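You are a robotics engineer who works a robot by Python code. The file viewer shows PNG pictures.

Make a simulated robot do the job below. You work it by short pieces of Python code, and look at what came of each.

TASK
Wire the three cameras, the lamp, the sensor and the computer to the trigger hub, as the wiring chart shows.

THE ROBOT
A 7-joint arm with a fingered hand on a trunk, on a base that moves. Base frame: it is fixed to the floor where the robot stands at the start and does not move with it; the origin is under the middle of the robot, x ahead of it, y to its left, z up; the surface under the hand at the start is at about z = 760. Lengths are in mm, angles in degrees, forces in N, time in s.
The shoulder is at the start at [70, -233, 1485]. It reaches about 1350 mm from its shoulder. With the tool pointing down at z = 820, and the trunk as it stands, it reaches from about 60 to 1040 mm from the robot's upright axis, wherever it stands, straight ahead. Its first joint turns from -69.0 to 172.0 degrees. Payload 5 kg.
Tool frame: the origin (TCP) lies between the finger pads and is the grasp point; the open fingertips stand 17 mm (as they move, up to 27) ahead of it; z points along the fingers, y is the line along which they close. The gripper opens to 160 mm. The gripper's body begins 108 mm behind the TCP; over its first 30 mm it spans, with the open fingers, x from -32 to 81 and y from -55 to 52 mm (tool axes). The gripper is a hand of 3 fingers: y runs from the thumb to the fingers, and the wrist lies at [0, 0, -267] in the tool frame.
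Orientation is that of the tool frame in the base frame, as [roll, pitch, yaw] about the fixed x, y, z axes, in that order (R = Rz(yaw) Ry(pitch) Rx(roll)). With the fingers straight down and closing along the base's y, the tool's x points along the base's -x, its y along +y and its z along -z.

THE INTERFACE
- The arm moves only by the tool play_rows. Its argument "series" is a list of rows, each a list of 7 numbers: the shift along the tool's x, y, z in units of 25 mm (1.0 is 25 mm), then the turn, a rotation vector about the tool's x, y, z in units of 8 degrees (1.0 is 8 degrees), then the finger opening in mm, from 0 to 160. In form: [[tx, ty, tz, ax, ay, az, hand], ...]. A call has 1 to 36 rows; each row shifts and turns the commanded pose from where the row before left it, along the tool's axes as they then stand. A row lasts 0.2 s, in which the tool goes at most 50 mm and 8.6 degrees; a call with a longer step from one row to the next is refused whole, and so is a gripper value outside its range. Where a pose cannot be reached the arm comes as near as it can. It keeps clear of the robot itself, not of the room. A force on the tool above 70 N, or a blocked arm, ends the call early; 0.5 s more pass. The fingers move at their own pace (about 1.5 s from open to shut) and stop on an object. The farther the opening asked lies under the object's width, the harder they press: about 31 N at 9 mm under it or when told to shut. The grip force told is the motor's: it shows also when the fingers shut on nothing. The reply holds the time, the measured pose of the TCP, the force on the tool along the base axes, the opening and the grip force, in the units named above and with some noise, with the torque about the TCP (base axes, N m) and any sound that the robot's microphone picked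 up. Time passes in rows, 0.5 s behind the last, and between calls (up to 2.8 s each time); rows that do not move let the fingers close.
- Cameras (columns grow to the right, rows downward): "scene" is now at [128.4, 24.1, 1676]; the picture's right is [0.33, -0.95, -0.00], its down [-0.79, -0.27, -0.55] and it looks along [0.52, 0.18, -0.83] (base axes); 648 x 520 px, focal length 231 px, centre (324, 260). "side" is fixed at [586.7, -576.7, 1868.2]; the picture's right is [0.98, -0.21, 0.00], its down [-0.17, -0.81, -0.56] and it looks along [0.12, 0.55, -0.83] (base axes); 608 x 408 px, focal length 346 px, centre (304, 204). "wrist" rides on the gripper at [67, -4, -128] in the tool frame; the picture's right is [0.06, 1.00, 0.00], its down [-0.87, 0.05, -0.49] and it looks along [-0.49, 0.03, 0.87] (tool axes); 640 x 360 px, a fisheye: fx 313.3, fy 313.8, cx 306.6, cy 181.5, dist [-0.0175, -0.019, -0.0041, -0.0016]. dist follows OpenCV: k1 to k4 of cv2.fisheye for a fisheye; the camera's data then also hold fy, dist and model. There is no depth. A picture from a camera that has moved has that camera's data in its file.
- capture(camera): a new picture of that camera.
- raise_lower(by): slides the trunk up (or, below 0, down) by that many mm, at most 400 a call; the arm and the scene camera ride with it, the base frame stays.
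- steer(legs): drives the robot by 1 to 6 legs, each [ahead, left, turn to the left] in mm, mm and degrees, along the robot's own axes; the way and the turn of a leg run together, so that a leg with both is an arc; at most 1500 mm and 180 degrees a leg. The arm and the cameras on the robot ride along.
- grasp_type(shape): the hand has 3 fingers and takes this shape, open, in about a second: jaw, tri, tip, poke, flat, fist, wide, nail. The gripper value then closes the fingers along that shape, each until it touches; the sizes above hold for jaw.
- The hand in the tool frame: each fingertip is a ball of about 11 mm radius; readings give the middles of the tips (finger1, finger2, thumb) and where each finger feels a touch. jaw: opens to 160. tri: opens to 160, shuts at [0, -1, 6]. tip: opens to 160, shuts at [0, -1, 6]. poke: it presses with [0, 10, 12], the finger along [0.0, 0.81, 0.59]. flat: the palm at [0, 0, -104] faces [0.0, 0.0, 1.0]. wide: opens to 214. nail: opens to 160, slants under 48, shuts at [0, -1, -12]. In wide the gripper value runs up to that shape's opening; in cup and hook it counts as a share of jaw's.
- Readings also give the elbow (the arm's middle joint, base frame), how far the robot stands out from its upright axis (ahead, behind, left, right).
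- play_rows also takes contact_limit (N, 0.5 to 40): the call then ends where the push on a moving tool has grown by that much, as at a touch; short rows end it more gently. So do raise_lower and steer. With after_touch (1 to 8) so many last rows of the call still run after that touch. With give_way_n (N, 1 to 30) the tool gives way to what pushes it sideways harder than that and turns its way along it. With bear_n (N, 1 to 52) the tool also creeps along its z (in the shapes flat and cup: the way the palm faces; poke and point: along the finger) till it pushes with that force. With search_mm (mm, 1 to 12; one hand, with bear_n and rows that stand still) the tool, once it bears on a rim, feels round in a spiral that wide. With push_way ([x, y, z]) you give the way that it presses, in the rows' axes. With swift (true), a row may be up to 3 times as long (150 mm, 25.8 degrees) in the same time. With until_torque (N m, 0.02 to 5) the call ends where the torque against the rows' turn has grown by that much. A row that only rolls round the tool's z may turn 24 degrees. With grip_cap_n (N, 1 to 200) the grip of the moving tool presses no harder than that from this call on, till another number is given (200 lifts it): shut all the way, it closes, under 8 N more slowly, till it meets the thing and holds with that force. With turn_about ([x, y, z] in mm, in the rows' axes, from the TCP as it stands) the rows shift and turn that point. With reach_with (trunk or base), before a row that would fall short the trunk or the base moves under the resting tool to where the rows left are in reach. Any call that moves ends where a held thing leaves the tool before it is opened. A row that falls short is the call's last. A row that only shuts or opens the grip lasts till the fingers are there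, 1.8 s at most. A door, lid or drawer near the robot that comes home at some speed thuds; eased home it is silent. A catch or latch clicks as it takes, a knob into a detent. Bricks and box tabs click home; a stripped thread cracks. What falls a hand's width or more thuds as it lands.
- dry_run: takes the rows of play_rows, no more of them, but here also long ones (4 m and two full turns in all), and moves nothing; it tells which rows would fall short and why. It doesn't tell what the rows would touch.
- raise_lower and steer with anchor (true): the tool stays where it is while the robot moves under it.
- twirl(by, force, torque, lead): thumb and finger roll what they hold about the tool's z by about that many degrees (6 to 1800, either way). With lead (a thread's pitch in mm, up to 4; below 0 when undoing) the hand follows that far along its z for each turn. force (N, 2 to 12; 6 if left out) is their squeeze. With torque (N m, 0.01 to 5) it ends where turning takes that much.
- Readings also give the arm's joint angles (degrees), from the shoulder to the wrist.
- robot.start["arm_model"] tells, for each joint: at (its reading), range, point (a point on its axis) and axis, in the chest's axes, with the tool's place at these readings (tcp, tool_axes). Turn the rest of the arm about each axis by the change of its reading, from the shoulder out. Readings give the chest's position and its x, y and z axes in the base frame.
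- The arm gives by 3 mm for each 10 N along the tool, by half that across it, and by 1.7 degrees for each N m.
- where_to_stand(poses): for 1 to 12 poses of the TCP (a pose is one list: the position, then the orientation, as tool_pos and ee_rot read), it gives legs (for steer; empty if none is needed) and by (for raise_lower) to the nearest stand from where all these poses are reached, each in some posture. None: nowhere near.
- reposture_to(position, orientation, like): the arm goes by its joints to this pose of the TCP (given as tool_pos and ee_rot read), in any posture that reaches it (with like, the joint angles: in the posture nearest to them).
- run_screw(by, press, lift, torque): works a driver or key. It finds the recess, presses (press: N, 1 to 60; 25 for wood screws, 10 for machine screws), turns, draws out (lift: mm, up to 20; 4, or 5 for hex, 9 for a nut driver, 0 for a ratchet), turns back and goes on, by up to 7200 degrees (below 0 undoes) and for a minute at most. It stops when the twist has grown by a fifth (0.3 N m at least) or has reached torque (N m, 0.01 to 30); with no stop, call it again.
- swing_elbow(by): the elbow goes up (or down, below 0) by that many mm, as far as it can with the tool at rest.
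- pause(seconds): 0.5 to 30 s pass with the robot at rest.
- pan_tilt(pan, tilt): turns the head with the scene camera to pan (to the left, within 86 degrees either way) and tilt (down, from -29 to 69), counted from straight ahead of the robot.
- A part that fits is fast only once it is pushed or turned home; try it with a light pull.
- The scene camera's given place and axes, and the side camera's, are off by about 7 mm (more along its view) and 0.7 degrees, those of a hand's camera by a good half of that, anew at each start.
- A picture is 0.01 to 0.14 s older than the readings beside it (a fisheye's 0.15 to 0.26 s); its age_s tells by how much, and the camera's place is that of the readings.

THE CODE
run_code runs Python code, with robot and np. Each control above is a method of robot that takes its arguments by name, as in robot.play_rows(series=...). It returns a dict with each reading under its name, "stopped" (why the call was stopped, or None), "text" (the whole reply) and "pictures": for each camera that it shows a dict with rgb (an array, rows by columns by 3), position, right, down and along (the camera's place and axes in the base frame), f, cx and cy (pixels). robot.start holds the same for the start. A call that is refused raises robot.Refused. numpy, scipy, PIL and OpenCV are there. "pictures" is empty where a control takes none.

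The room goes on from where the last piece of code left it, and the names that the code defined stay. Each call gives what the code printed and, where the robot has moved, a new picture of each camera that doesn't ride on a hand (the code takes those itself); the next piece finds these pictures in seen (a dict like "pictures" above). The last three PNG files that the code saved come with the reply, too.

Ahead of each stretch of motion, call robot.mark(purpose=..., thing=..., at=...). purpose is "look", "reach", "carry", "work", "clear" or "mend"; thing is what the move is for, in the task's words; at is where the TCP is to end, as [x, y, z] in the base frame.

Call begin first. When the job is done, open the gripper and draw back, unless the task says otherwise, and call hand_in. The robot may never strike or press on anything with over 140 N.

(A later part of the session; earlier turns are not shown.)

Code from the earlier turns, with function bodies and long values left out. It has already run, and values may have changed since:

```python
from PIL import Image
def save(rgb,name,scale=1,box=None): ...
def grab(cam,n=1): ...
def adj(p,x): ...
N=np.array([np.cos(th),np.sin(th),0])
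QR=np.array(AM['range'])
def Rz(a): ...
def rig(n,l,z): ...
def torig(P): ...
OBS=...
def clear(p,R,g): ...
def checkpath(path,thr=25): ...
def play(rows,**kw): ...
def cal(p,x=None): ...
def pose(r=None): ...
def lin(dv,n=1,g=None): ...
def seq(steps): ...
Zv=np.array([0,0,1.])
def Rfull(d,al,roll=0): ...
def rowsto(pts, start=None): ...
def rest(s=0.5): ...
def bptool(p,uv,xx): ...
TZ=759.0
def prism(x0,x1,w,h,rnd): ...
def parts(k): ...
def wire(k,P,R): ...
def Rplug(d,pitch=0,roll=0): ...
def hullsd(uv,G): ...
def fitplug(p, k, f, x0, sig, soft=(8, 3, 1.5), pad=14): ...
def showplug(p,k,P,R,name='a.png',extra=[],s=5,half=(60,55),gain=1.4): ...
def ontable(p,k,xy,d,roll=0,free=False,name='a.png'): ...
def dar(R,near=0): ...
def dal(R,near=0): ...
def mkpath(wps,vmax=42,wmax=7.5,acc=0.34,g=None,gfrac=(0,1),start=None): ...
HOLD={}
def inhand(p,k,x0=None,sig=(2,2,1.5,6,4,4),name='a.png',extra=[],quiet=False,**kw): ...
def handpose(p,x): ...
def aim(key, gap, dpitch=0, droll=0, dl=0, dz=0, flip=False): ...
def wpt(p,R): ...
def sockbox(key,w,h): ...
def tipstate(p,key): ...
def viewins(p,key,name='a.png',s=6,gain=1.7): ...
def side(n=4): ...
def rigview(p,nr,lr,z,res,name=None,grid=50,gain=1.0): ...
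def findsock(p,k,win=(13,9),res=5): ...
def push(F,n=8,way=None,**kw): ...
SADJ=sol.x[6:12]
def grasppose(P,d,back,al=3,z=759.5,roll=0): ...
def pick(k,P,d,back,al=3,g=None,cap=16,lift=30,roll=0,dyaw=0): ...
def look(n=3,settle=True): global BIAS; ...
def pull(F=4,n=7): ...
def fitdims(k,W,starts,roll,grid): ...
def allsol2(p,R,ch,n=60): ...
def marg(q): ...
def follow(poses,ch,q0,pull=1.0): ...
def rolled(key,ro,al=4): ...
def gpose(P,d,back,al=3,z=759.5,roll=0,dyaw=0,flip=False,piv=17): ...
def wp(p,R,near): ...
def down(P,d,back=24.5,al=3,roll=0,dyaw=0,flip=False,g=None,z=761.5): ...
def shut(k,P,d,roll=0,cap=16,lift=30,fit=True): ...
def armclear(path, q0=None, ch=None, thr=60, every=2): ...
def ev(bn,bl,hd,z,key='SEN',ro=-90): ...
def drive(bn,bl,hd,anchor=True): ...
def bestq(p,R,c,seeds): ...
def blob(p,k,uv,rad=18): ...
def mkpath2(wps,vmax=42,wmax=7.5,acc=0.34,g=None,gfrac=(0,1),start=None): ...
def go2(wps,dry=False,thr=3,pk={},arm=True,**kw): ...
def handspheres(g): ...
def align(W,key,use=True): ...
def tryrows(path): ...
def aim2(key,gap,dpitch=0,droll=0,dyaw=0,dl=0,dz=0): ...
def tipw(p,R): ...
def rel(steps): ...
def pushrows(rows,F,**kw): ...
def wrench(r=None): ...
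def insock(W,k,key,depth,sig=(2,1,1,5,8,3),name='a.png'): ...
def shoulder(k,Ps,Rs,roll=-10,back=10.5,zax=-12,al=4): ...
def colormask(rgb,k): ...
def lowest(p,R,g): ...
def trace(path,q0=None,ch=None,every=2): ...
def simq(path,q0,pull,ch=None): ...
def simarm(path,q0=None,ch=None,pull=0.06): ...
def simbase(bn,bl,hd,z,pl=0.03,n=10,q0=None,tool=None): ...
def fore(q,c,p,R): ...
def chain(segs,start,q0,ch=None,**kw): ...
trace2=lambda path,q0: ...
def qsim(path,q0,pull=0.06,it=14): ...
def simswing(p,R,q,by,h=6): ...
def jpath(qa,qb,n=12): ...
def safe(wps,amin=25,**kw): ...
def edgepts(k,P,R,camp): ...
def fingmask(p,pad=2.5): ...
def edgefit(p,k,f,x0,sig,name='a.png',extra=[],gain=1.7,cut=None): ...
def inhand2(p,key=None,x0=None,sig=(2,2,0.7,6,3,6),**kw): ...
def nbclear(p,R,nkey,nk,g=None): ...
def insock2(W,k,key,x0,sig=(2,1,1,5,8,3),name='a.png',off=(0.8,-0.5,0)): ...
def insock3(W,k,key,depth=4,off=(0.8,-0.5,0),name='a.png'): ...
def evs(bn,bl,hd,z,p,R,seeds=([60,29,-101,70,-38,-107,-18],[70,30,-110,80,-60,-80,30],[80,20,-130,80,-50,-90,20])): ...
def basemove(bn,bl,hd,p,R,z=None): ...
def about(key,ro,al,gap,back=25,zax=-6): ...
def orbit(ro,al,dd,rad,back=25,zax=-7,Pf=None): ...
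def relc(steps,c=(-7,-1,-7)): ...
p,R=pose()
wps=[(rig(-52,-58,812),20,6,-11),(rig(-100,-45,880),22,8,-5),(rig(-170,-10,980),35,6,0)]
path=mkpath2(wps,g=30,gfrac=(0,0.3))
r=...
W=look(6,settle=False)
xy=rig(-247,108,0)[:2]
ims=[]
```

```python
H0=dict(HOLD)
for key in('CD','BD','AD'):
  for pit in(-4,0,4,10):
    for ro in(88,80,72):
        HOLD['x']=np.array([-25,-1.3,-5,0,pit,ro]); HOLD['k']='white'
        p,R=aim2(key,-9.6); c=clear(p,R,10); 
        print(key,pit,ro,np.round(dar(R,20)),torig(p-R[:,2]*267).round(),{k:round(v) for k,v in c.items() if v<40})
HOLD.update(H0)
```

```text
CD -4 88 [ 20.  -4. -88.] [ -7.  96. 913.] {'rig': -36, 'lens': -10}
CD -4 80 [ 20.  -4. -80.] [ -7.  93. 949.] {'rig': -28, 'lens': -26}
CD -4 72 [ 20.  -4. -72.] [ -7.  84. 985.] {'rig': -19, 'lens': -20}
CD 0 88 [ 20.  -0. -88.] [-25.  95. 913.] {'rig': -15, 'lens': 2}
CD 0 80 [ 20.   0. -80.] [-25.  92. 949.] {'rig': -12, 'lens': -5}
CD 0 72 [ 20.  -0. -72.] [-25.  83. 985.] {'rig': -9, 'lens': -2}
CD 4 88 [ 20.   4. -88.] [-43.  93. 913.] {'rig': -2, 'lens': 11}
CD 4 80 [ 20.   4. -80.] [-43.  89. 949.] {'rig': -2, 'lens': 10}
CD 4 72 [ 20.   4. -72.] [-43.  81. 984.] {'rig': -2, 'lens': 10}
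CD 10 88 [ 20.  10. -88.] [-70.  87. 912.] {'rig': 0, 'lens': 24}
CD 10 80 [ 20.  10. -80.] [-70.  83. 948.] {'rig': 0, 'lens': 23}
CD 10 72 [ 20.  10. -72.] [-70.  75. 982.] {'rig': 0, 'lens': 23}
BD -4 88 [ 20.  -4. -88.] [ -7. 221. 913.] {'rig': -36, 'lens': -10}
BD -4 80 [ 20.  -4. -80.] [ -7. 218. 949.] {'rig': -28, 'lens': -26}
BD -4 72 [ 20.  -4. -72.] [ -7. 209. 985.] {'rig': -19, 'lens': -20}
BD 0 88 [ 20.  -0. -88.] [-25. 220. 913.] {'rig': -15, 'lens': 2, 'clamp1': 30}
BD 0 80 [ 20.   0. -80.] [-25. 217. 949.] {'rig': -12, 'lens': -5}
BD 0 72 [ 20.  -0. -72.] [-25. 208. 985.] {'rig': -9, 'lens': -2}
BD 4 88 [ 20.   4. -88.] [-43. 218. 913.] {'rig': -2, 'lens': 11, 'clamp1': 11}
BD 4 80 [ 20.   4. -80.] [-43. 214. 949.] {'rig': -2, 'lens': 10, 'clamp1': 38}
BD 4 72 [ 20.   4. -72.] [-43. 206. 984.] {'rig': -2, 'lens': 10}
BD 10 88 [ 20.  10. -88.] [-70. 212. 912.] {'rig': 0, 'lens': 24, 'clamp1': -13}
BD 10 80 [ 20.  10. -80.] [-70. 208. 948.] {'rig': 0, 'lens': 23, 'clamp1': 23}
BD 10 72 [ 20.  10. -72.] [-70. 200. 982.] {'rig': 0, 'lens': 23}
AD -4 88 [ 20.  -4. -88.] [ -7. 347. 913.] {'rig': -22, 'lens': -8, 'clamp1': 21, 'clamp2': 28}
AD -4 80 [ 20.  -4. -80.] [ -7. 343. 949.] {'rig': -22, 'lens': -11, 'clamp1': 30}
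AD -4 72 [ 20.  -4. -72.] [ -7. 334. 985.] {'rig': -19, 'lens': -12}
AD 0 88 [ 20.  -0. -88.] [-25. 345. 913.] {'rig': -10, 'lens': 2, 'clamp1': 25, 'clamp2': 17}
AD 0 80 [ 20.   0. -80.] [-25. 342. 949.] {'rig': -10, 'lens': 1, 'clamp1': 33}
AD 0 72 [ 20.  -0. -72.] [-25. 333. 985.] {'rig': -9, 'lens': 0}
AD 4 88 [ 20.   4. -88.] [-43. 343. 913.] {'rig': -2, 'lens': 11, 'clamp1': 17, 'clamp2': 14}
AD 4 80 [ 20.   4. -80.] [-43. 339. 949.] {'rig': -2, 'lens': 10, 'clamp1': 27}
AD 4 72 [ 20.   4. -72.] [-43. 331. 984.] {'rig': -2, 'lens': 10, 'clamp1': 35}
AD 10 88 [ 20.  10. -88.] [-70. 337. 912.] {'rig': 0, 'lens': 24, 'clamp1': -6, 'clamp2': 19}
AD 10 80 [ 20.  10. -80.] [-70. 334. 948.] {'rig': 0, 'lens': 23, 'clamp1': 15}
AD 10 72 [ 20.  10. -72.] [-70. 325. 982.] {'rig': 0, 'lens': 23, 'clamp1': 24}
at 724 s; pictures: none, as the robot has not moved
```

```python
print(QR)
H0=dict(HOLD)
for key in('CD','BD','AD'):
    HOLD['x']=np.array([-25,-1.3,-5,0,4,88]); HOLD['k']='white'
    p,R=aim2(key,0,droll=4,dl=-1.6,dz=1.6); print(key,np.round(dar(R,20)),{k:round(v) for k,v in clear(p,R,10).items() if v<40})
    out=[]
    for bn,bl,hd,z in[(-765,630,-3.7,1487),(-765,760,-3.7,1487),(-765,880,-3.7,1487),(-700,630,-3.7,1487),(-700,760,-3.7,1487),(-650,630,10,1487),(-650,760,0,1540),(-620,500,20,1540),(-620,630,20,1540),(-620,760,20,1540),(-765,630,-3.7,1545),(-620,880,0,1540)]:
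        print('  ',(bn,bl,hd,z),evs(bn,bl,hd,z,p,R))
HOLD.update(H0)
```

```text
[[ -66.  170.]
 [ -23.  147.]
 [-147.  147.]
 [   2.  144.]
 [ -84.   84.]
 [-115.  115.]
 [-172.  172.]]
CD [ 20.   4. -84.] {'rig': 8, 'lens': 20}
   (-765, 630, -3.7, 1487) (20, ('rig', 11, 0.0, array([ 61.,  21., -95.,  51., -57., -95.,  -4.]), array([-430.,   42., 1231.])))
   (-765, 760, -3.7, 1487) (36, ('rig', 11, 0.0, array([  66.,   22., -111.,   41.,  -41.,  -77.,  -13.]), array([-421.,  158., 1265.])))
   (-765, 880, -3.7, 1487) (19, ('rig', 11, 0.0, array([  61.,   20., -106.,   21.,   -7.,  -63.,  -46.]), array([-428.,  300., 1223.])))
   (-700, 630, -3.7, 1487) (13, ('rig', 11, 0.0, array([  58.,   32.,  -93.,   68.,  -36., -102.,  -23.]), array([-448.,  -24., 1225.])))
   (-700, 760, -3.7, 1487) (32, ('rig', 11, 0.0, array([  66.,   29., -109.,   53.,  -50.,  -83.,   -3.]), array([-403.,  109., 1276.])))
   (-650, 630, 10, 1487) (7, ('rig', 11, 0.0, array([  46.,   53.,  -83.,   84.,  -28., -108.,  -27.]), array([-429.,  -77., 1234.])))
   (-650, 760, 0, 1540) (30, ('rig', 11, 0.0, array([  62.,   35., -108.,   56.,  -51.,  -85.,    3.]), array([-370.,   96., 1306.])))
   (-620, 500, 20, 1540) None
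   (-620, 630, 20, 1540) (8, ('rig', 11, 0.0, array([  31.,   61.,  -75.,   85.,  -19., -107.,  -26.]), array([-384.,  -79., 1289.])))
   (-620, 760, 20, 1540) (22, ('rig', 11, 0.0, array([ 40.,  62., -82.,  71., -54., -93.,   7.]), array([-352.,   50., 1314.])))
   (-765, 630, -3.7, 1545) (28, ('rig', 11, 0.0, array([  61.,   16., -104.,   41.,  -53.,  -87.,   -2.]), array([-404.,   87., 1272.])))
   (-620, 880, 0, 1540) (32, ('rig', 11, 0.0, array([  62.,   40., -115.,   51.,  -23.,  -75.,  -20.]), array([-376.,  186., 1320.])))
BD [ 20.   4. -84.] {'rig': 8, 'lens': 20, 'clamp1': 17}
   (-765, 630, -3.7, 1487) (6, ('rig', 11, 0.0, array([  56.,   22.,  -90.,   65.,  -31., -109.,  -30.]), array([-456.,   47., 1192.])))
   (-765, 760, -3.7, 1487) (21, ('rig', 11, 0.0, array([ 62.,  21., -96.,  51., -57., -94.,  -3.]), array([-428.,  172., 1233.])))
   (-765, 880, -3.7, 1487) (37, ('rig', 11, 0.0, array([  66.,   22., -110.,   41.,  -41.,  -78.,  -13.]), array([-421.,  278., 1265.])))
   (-700, 630, -3.7, 1487) (1, ('rig', 11, 0.0, array([  54.,   29.,  -90.,   76.,  -28., -114.,  -32.]), array([-443.,    6., 1187.])))
   (-700, 760, -3.7, 1487) (13, ('rig', 11, 0.0, array([  58.,   32.,  -94.,   68.,  -37., -102.,  -23.]), array([-448.,  105., 1226.])))
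   (-650, 630, 10, 1487) None
   (-650, 760, 0, 1540) (12, ('rig', 11, 0.0, array([  53.,   38.,  -94.,   71.,  -35., -103.,  -19.]), array([-418.,   93., 1261.])))
   (-620, 500, 20, 1540) None
   (-620, 630, 20, 1540) None
   (-620, 760, 20, 1540) (9, ('rig', 11, 0.0, array([  31.,   62.,  -76.,   85.,  -20., -106.,  -26.]), array([-384.,   50., 1291.])))
   (-765, 630, -3.7, 1545) (11, ('rig', 11, 0.0, array([  55.,   18.,  -93.,   56.,  -34., -104.,  -23.]), array([-438.,   82., 1232.])))
   (-620, 880, 0, 1540) (26, ('rig', 11, 0.0, array([  60.,   38., -105.,   61.,  -54.,  -89.,    5.]), array([-368.,  199., 1304.])))
AD [ 20.   4. -84.] {'rig': 8, 'lens': 20, 'clamp1': 17, 'clamp2': 28}
   (-765, 630, -3.7, 1487) None
   (-765, 760, -3.7, 1487) (7, ('clamp1', 16, 0.0, array([  56.,   22.,  -90.,   65.,  -32., -108.,  -29.]), array([-456.,  175., 1193.])))
   (-765, 880, -3.7, 1487) (20, ('clamp1', 16, 0.0, array([ 61.,  21., -95.,  51., -57., -95.,  -4.]), array([-430.,  292., 1231.])))
   (-700, 630, -3.7, 1487) None
   (-700, 760, -3.7, 1487) (2, ('clamp1', 16, 0.0, array([  54.,   29.,  -90.,   76.,  -28., -113.,  -31.]), array([-444.,  134., 1188.])))
   (-650, 630, 10, 1487) None
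   (-650, 760, 0, 1540) (1, ('clamp1', 16, 0.0, array([  49.,   34.,  -91.,   78.,  -26., -114.,  -27.]), array([-414.,  123., 1223.])))
   (-620, 500, 20, 1540) None
   (-620, 630, 20, 1540) None
   (-620, 760, 20, 1540) None
   (-765, 630, -3.7, 1545) (1, ('clamp1', 16, 0.0, array([  52.,   13.,  -92.,   61.,  -26., -114.,  -30.]), array([-430.,  126., 1204.])))
   (-620, 880, 0, 1540) (10, ('clamp1', 16, 0.0, array([  52.,   40.,  -93.,   75.,  -33., -105.,  -19.]), array([-413.,  200., 1260.])))
at 724 s; pictures: none, as the robot has not moved
```

```python
S=side(6)
rigview(S,(-330,220),(-1100,-600),TZ+7,2,'a.png',gain=1.1)
rigview(S,(-50,380),(-560,60),TZ+6,2,'b.png',gain=1.1)
```

```text
at 724 s; pictures: a.png, b.png
```

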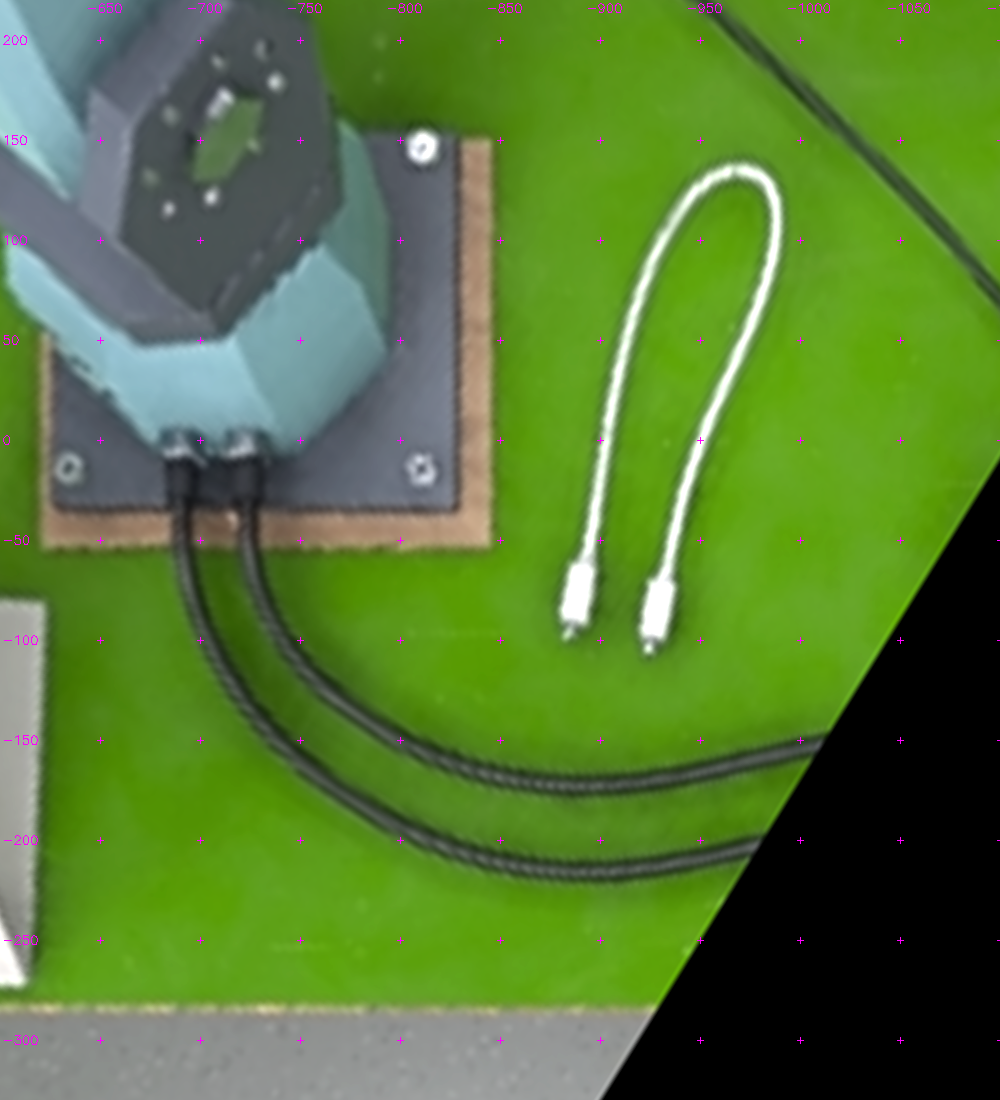

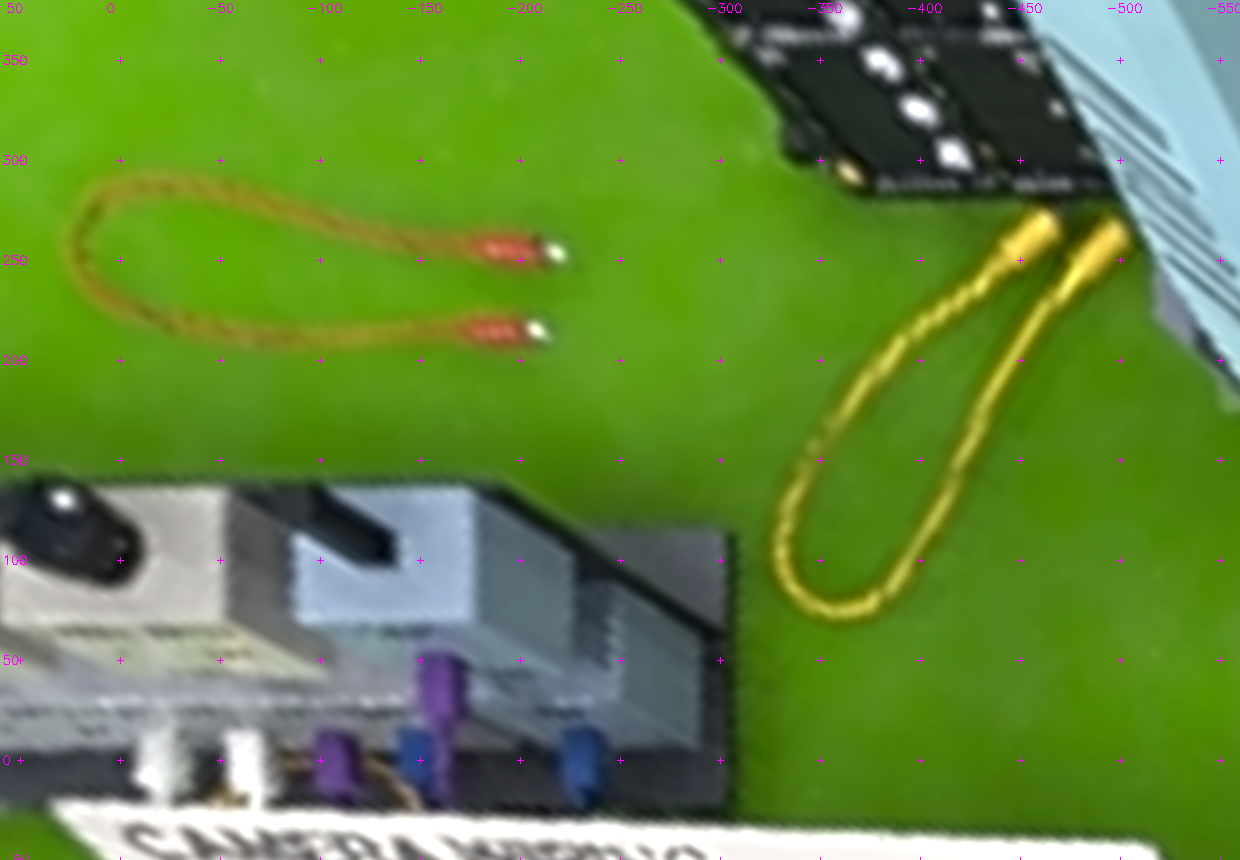

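```python
Pw=rig(-98,-926,TZ+8); dW=191
w1=[(rig(-235,-20,1080),70,8,0),(rig(-300,-60,1130),105,4,0)]
path=mkpath2(w1); o=simarm(path); print(len(path),checkpath(path,60),o); q1=o[3]; e1=path[-1][:2]
for bn,bl,hd in[(-765,-100,-3.7),(-765,-200,-3.7),(-765,-300,-3.7),(-700,-150,-3.7),(-720,-200,8)]:
    c,p2,R2=basemove(bn,bl,hd,*e1); print((bn,bl,hd),torig(p2).round())
    pg,Rg=gpose(Pw,dW,25,4,761.5)
    s1=[(rig(-150,-900,980),165,4,0),(pg+Zv*70,Rg)]; s2=[(pg,Rg)]
    s3=[(pg+Zv*200,dW,4,0),(rig(-90,-925,1200),175,10,0),(rig(-200,-900,1270),120,20,0),(rig(-300,-830,1270),60,30,0)]
    chain([s1,s2,s3],(p2,R2),q1,c)
```

```text
12 {} ('chart', 263, 0.0, array([ 104.,   61., -108.,  105.,  -81.,    8.,  -66.]), array([-718., -171., 1543.]))
(-765, -100, -3.7) [-295. -786. 1130.]
15 {'cyanbase': (-2, 13)} ('cyan', 82, 0.0, array([  81.,   22., -137.,   33.,  -55.,   35., -170.]), array([-389., -720., 1379.]))
4 {'cyanbase': (-1, 3)} ('cyan', 75, 0.0, array([  74.,   16., -147.,   22.,  -45.,   45., -163.]), array([-376., -675., 1306.]))
29 {'cyanbase': (-1, 1)} ('cyan', 77, 5.2, array([ 116.,   77., -110.,  105.,  -68.,   24.,  -30.]), array([-868., -897., 1548.]))
(-765, -200, -3.7) [-295. -886. 1130.]
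15 {'cyanbase': (-2, 13)} ('cyan', 93, 0.0, array([  84.,   26., -127.,   52.,  -58.,   20., -162.]), array([-412., -850., 1412.]))
4 {'cyanbase': (-1, 3)} ('cyan', 92, 0.0, array([  78.,   22., -130.,   44.,  -53.,   23., -163.]), array([-395., -820., 1358.]))
29 {'cyanbase': (-1, 1)} ('cyan', 93, 0.0, array([ 114.,   76., -106.,  117.,  -66.,   19.,  -17.]), array([-866., -997., 1545.]))
(-765, -300, -3.7) [-295. -986. 1130.]
15 {'cyanbase': (-2, 13)} ('cyan', 93, 0.0, array([  85.,   26., -124.,   64.,  -59.,   12., -153.]), array([-412., -952., 1421.]))
4 {'cyanbase': (-1, 3)} ('cyan', 94, 0.0, array([  79.,   23., -124.,   57.,  -55.,   13., -155.]), array([-399., -928., 1370.]))
29 {'cyanbase': (-1, 1)} ('cyan', 94, 0.0, array([ 112.,   74., -103.,  127.,  -63.,   14.,   -5.]), array([ -839., -1100.,  1551.]))
(-700, -150, -3.7) [-230. -836. 1130.]
15 {'cyanbase': (-2, 13)} ('cyan', 94, 0.0, array([  85.,   34., -126.,   58.,  -58.,   16., -165.]), array([-404., -848., 1420.]))
4 {'cyanbase': (-1, 3)} ('cyan', 92, 0.0, array([  79.,   30., -128.,   51.,  -53.,   19., -165.]), array([-384., -823., 1371.]))
29 {'cyanbase': (-1, 1)} ('cyan', 92, 0.0, array([ 119.,   84., -109.,  116.,  -71.,   22.,  -25.]), array([-867., -936., 1523.]))
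(-720, -200, 8) [-120. -776. 1130.]
13 {'cyanbase': (-2, 11), 'cyan': (10, 0)} ('cyan', 48, 0.0, array([  83.,   50., -120.,   70.,  -59.,    9., -160.]), array([-407., -921., 1425.]))
4 {'cyanbase': (-1, 3)} ('cyan', 94, 0.0, array([  78.,   46., -120.,   63.,  -54.,   10., -161.]), array([-389., -901., 1381.]))
29 {'cyanbase': (-1, 1)} ('cyan', 94, 4.5, array([ 126.,   99., -108.,  124.,  -80.,   18.,  -21.]), array([-846., -985., 1449.]))
at 724 s; pictures: none, as the robot has not moved
```

```python
OBS['cyanbase']=(-55,152,-848,-620,760,790); OBS['cyanfoot']=(-15,150,-800,-645,760,900)
robot.mark(purpose='reach',thing='third white cable (camera C data)',at=[float(v) for v in rig(-72,-929,762)])
w1=[(rig(-225,-20,1070),70,8,0),(rig(-270,-60,1120),105,4,0)]
r=safe(w1,g=26)
if r and not r['stopped']:
    r=drive(-765,-200,-3.7,anchor=False)
```

```text
arm ('chart', 262, 0.0, array([ 102.,   58., -108.,  101.,  -80.,    8.,  -66.]), array([-687., -166., 1542.]))
t726.8 pos[ 378.7  296.2 1119. ] rig[-269.1  -61.  1119. ] d105.3 al4.3 roll-0.1 F(n,l,z)[-0.5 -0.2  0. ] M[0.05, -0.03, -0.01] w27.8 ff0.1 q[ 107   57 -116  103  -75   10  -65] el[  17   65 1577] 
   > joints allow a turn about the tool's z of: [240.0, -110.0]
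t733.0 pos[ 667.5 -481.3 1120.5] rig[-264.1 -890.4 1120.5] d105.5 al4.2 roll-0.2 F(n,l,z)[-0.   0.5  0.4] M[0.02, 0.01, 0.03] w27.8 ff0.1 q[ 107   57 -116  103  -75   10  -65] el[ 310 -716 1575] 
base [-765. -199.] -3.5
at 733 s; pictures: scene, side
```

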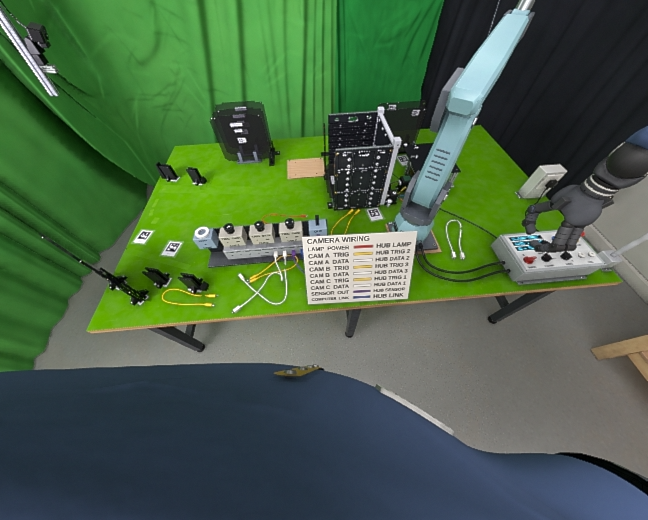

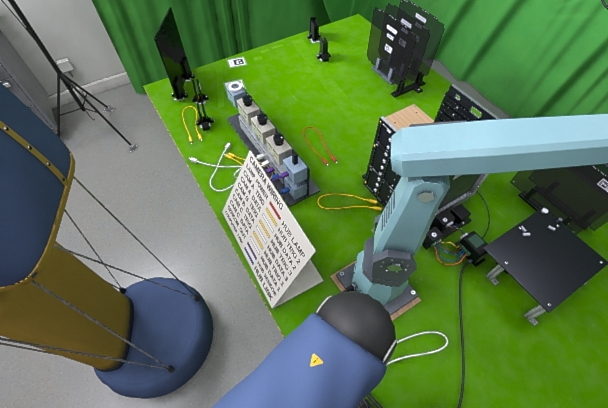

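```python
Sc=adj(grab('scene',3),SADJ)
rigview(Sc,(-330,220),(-1400,-600),TZ+7,1.4,'b.png',gain=1.1)
pg,Rg=gpose(Pw,dW,25,4,761.5)
s1=[(rig(-150,-910,980),165,4,0),(pg+Zv*65,Rg)]
path=mkpath2(s1,g=22); print(checkpath(path,40),simarm(path),tryrows(path))
```

```text
{} ('cyan', 94, 0.0, array([  84.,   25., -129.,   52.,  -57.,   20., -161.]), array([-410., -852., 1411.])) every row is in reach
at 733 s; pictures: scene, side, b.png
```

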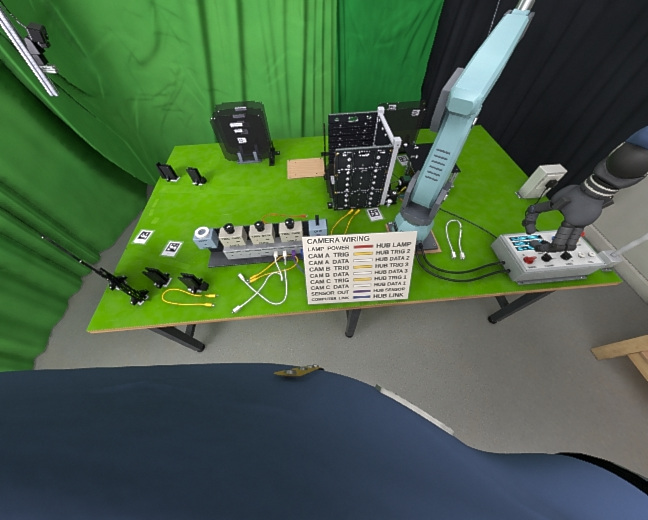

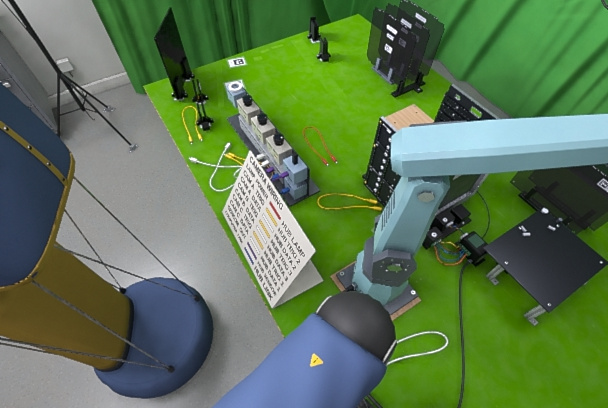

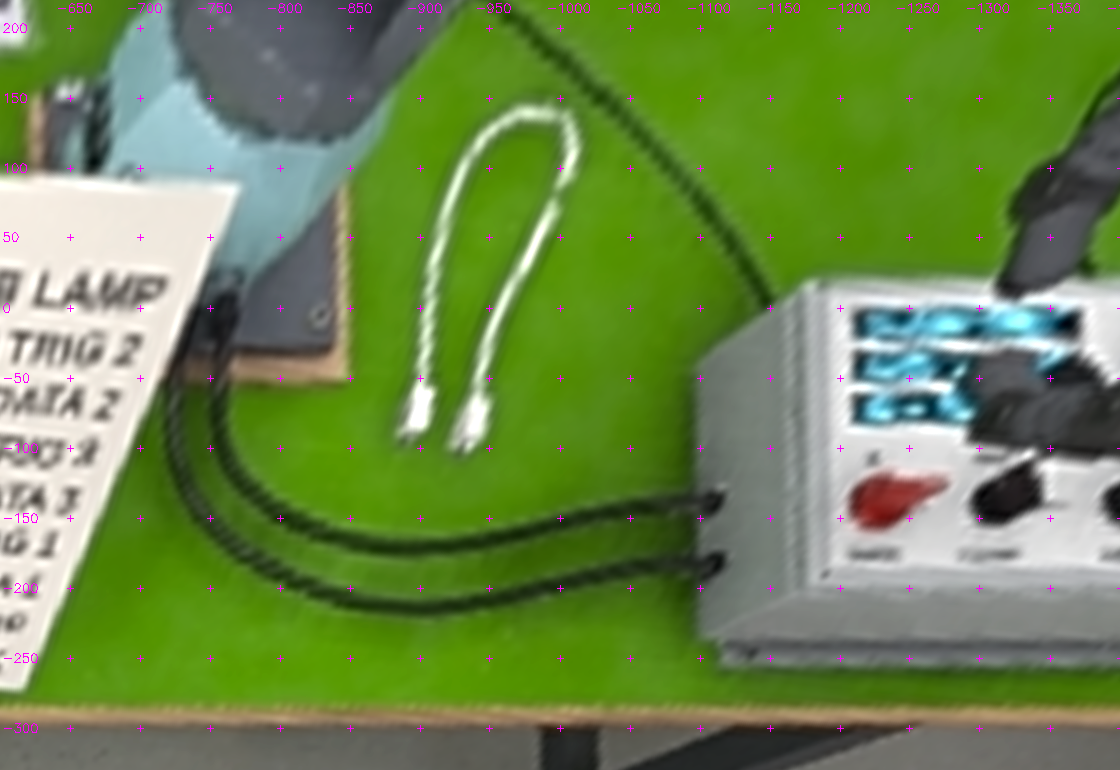

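```python
OBS['ctrl']=(-255,-35,-1450,-1092,760,880)
Pw=rig(-98,-928,TZ+8); pg,Rg=gpose(Pw,dW,25,4,761.5)
s1=[(rig(-150,-910,980),165,4,0),(pg+Zv*60,Rg)]
r=safe(s1,g=22)
W=look(4)
P,d=ontable(W,'white',rig(-85,-930,0)[:2],191,roll=90,name='a.png'); print(torig(P),d)
P0,d0=ontable(W,'white',rig(-85,-930,0)[:2],191,roll=0,name=None)
Image.fromarray(np.clip(W['rgb']*1.2,0,255).astype(np.uint8)).resize((1280,720),Image.BICUBIC).save('b.png')
```

```text
arm ('cyan', 96, 0.0, array([  84.,   25., -129.,   51.,  -57.,   21., -161.]), array([-409., -850., 1407.]))
t736.4 pos[ 859.4 -457.4  820.5] rig[ -75.6 -933.7  820.5] d191.2 al4.3 roll-0.2 F(n,l,z)[-0.2 -0.2  0.4] M[-0.01, -0.01, -0.03] w23.6 ff0.1 q[  86   25 -133   54  -53   22 -158] el[ 519 -490 1429] 
   > joints allow a turn about the tool's z of: [360.0, -20.0]
white mid [ 847.7 -450.8  188. ] front [ 834.7 -452.6  767. ] rms 0.098
[ -97.16500938 -920.77688787  767.        ] 187.96840751680935
white mid [ 846.7 -450.8  187.2] front [ 833.6 -452.5  764.9] rms 0.299
at 737 s; pictures: scene, side, a.png, b.png
```

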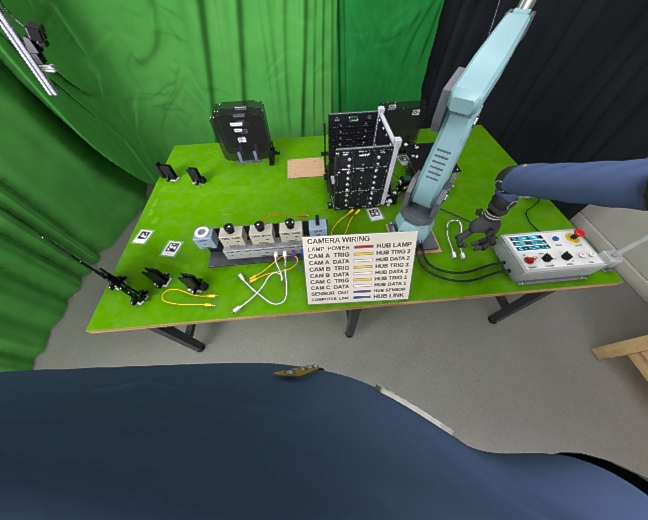

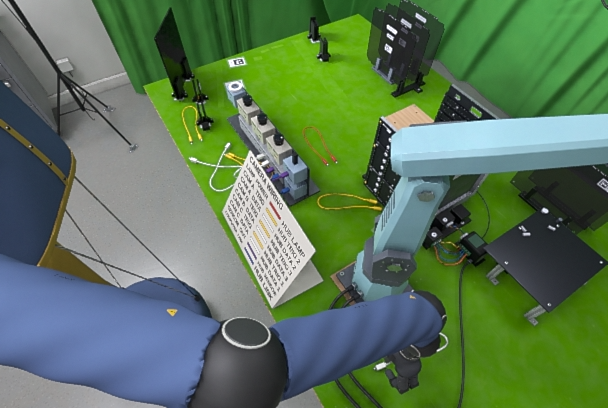

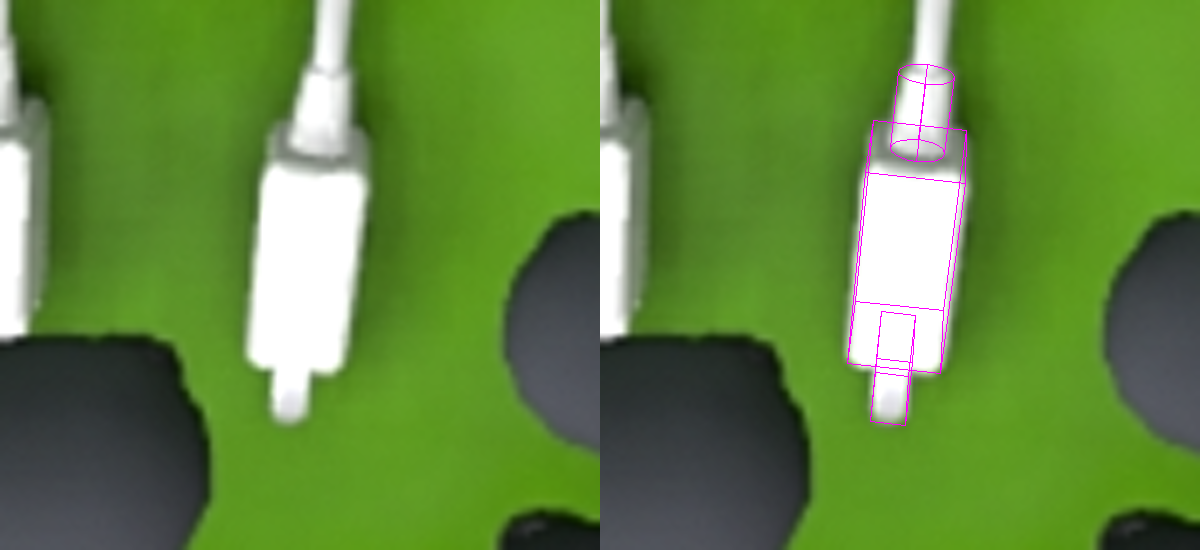

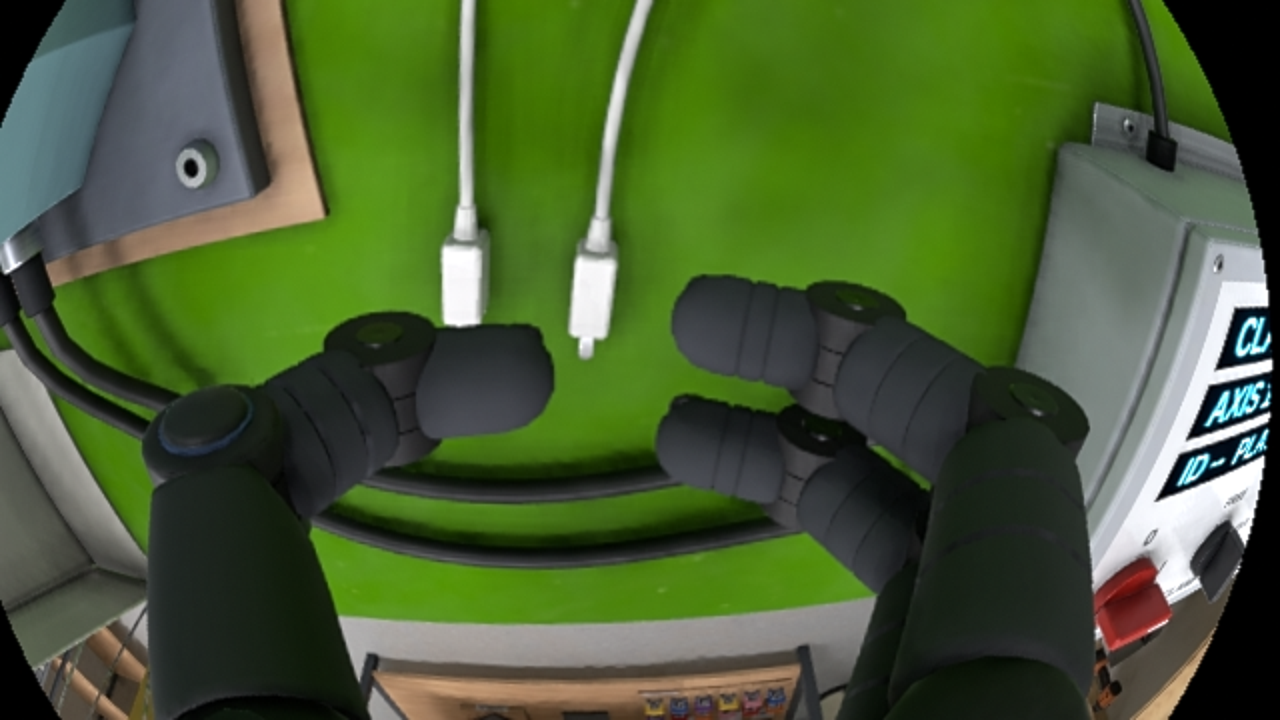

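```python
Pw,dW=P,d
r=down(Pw+Rplug(dW)[:,1]*1.0,dW,back=25.5,al=4,g=20)
Wp=look(2,settle=False); t,R=Wp['tool']
Pp,dp=ontable(Wp,'white',(Pw-Rplug(dW)[:,0]*13)[:2],dW,roll=90,name='a.png')
print('in tool',(R.T@(Pp-t)).round(1),dp,t[2],r['touch'])
Image.fromarray(np.clip(Wp['rgb']*1.2,0,255).astype(np.uint8)).resize((1280,720),Image.BICUBIC).save('b.png')
```

```text
t738.2 pos[ 861.4 -451.7  769.8] rig[ -71.8 -929.1  769.8] d187.7 al3.5 roll-0.9 F(n,l,z)[-0.6  0.3 20. ] M[0.77, 0.07, 0.02] w21.5 ff0.1 q[  80   23 -133   47  -50   24 -156] el[ 523 -468 1380] 
   > touch: [-, -, [-0.4, -35.6, -6.2]]
   > joints allow a turn about the tool's z of: [360.0, -20.0]
white mid [ 848.4 -451.8  187.7] front [ 835.3 -453.6  767. ] rms 0.104
in tool [-27.5  -2.4   3.5] 187.67067966726668 768.7655984247936 [None, None, [-0.4, -35.6, -6.2]]
at 738 s; pictures: scene, side, a.png, b.png
```

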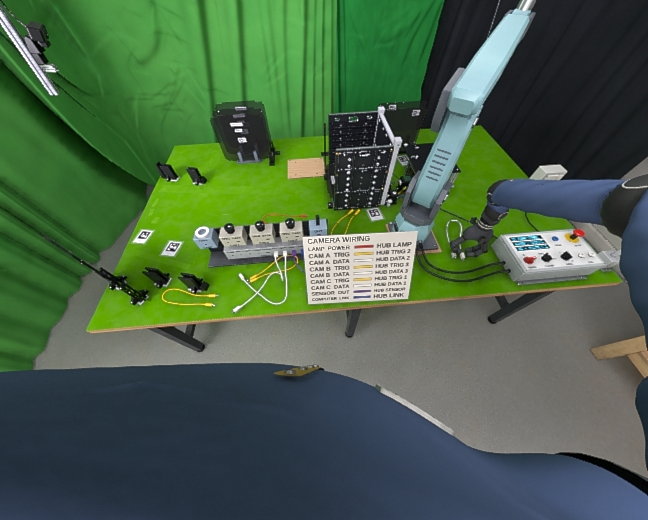

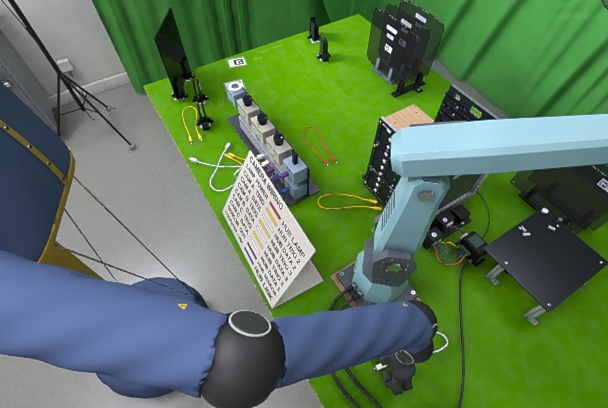

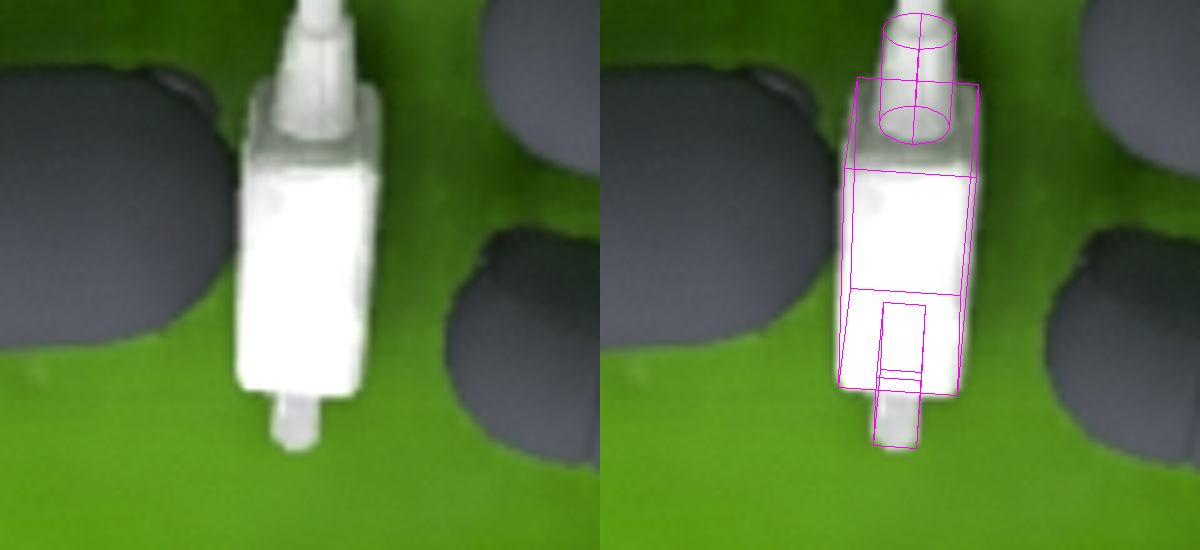

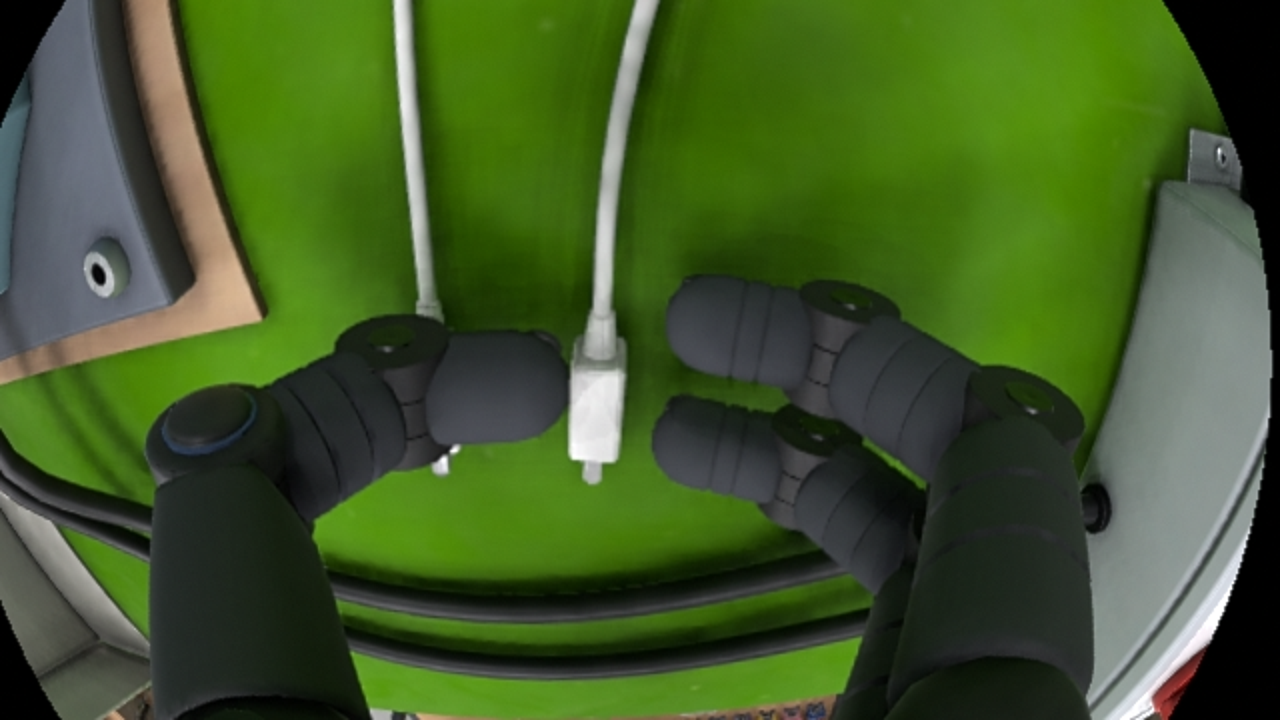

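```python
p,R=pose(); ey=R[:,1]*[1,1,0]; ex=R[:,0]*[1,1,0]
robot.mark(purpose='mend',thing='third white cable (thumb rests on its other plug)',at=[float(v) for v in p+ey*9-Zv*9])
r=play(seq([(Zv*6-ex*2,1,16),(ey*5-Zv*1.5,2,16),(ey*5-Zv*3,2,16)]))
r=play(lin([0,0,0],4),bear_n=3)
Wp=look(2,settle=False); t,R=Wp['tool']
Pp,dp=ontable(Wp,'white',(t+R@np.array([-13,-1,0]))[:2],dW,roll=90,name='a.png')
print('in tool',(R.T@(Pp-t)).round(1),dp,t[2],r['touch'])
Image.fromarray(np.clip(Wp['rgb']*1.2,0,255).astype(np.uint8)).resize((1280,720),Image.BICUBIC).save('b.png')
```

```text
t740.0 pos[ 862.3 -460.6  767.4] rig[ -73.9 -937.7  767.4] d187.7 al3.5 roll-1.2 F(n,l,z)[-0.1  3.  16.9] M[0.76, 0.09, 0.07] w15.8 ff0.0 q[  81   23 -133   47  -50   24 -156] el[ 519 -472 1377] 
   > touch: [-, -, [1.3, -46.1, -6.9]]
   > joints allow a turn about the tool's z of: [360.0, -20.0]
t741.5 pos[ 861.8 -462.7  769.9] rig[ -75.1 -939.5  769.9] d187.7 al3.8 roll0.1 F(n,l,z)[0.9 0.5 2.9] M[0.13, -0.01, -0.01] w15.0 ff0.1 q[  81   23 -133   48  -51   23 -156] el[ 518 -474 1383] 
   > mean force: [-0.04, 0.24, 5.82]
   > touch: [-, -, [1.4, -45.1, -7.1]]
   > joints allow a turn about the tool's z of: [360.0, -20.0]
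white mid [ 845.5 -460.1  187.7] front [ 832.5 -461.8  767. ] rms 0.201
in tool [-25.3  -4.3   3.1] 187.71290349659972 768.3788613849275 [None, None, [1.4, -45.1, -7.1]]
at 742 s; pictures: scene, side, a.png, b.png
```

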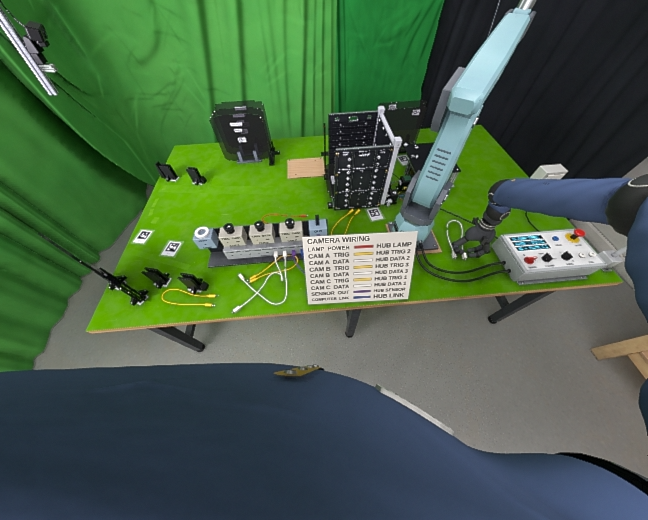

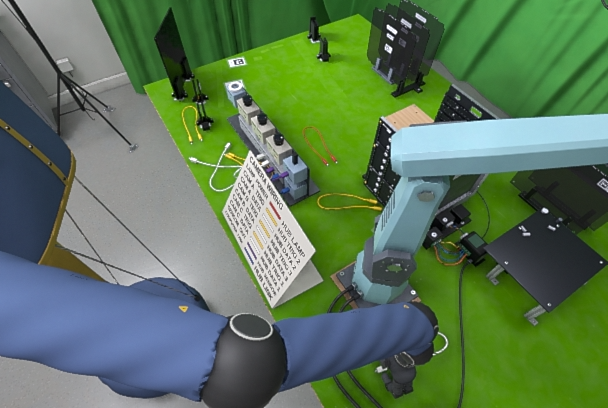

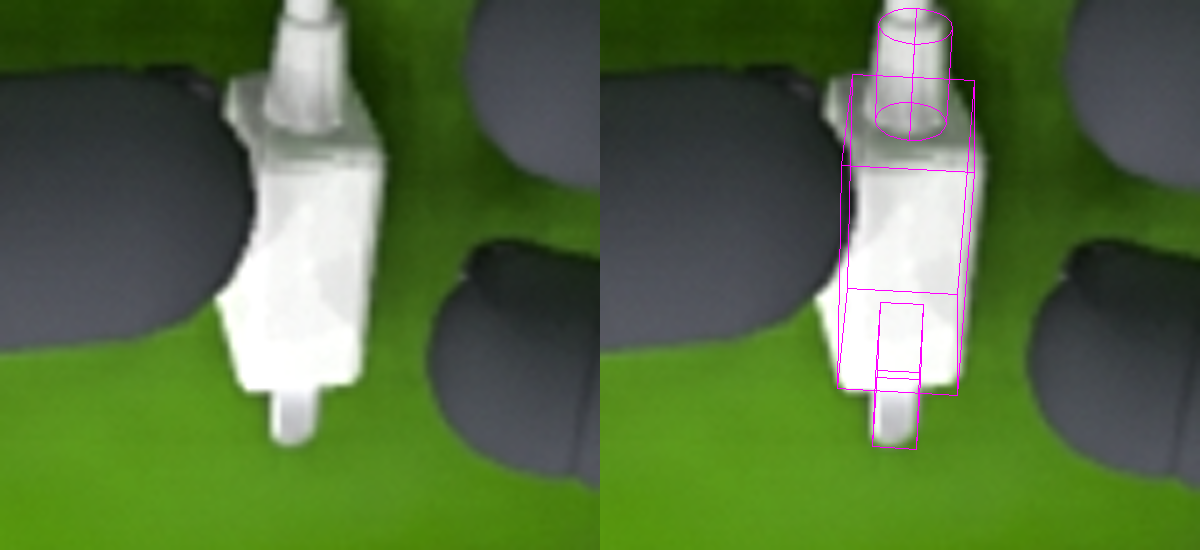

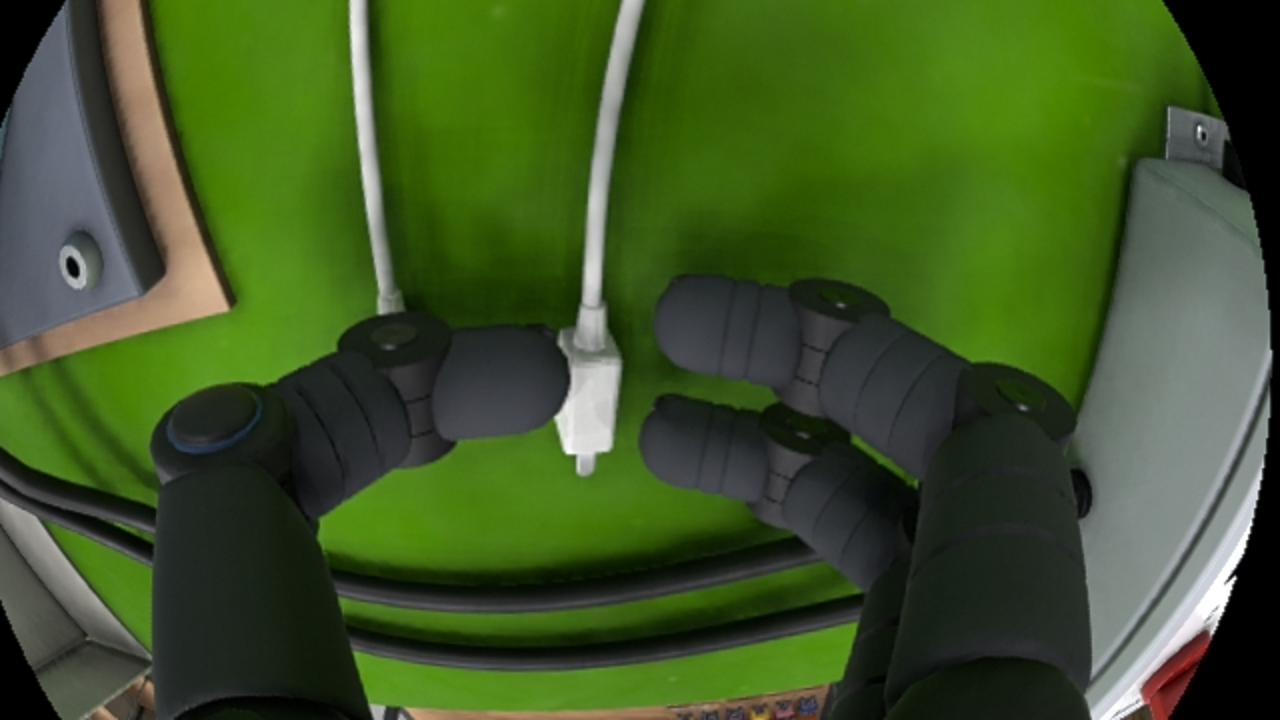

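```python
p,R=pose(); ey=R[:,1]*[1,1,0]
r=play(seq([(Zv*2,1,10),(0*Zv,1,10),(ey*18,3,10),(0*Zv,1,20),(-Zv*7,2,20)]),grip_cap_n=4)
r=play(lin([0,0,0],3),bear_n=3)
Wp=look(2,settle=False); t,R=Wp['tool']
for ro in(90,0):
    Pp,dp=ontable(Wp,'white',(t+R@np.array([-13,-1,0]))[:2],dW,roll=ro,name='a.png' if ro else None)
    print('in tool',(R.T@(Pp-t)).round(1),dp,t[2],r['touch'])
Image.fromarray(np.clip(Wp['rgb']*1.2,0,255).astype(np.uint8)).resize((1280,720),Image.BICUBIC).save('b.png')
```

```text
t744.6 pos[ 861.4 -480.   767.4] rig[ -81.4 -955.6  767.4] d187.8 al3.7 roll0.0 F(n,l,z)[-1.8  3.8 11.4] M[0.17, 0.02, 0.05] w21.0 ff0.0 q[  80   23 -134   45  -50   25 -157] el[ 519 -472 1377] 
   > touch: [-, -, [-0.6, -16.8, -3.8]]
   > joints allow a turn about the tool's z of: [360.0, -20.0]
t745.5 pos[ 861.5 -480.6  770.9] rig[ -81.5 -956.2  770.9] d187.8 al3.7 roll0.1 F(n,l,z)[-0.4  0.   6.7] M[0.11, 0.0, 0.02] w19.8 ff0.1 q[  81   24 -134   46  -50   25 -157] el[ 519 -472 1384] 
   > mean force: [-0.79, 0.98, 8.65]
   > touch: [-, -, [1.4, -14.3, -1.4]]
   > joints allow a turn about the tool's z of: [360.0, -20.0]
white mid [ 848.6 -472.7  186.4] front [ 835.5 -474.1  767. ] rms 0.222
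in tool [-26.5  -9.9   6.1] 186.3773106056528 771.4232948439217 [None, None, [1.4, -14.3, -1.4]]
white mid [ 848.7 -470.9  189.1] front [ 835.7 -473.   764.9] rms 0.131
in tool [-26.  -11.    8.2] 189.1018125661006 771.4232948439217 [None, None, [1.4, -14.3, -1.4]]
at 747 s; pictures: scene, side, a.png, b.png
```

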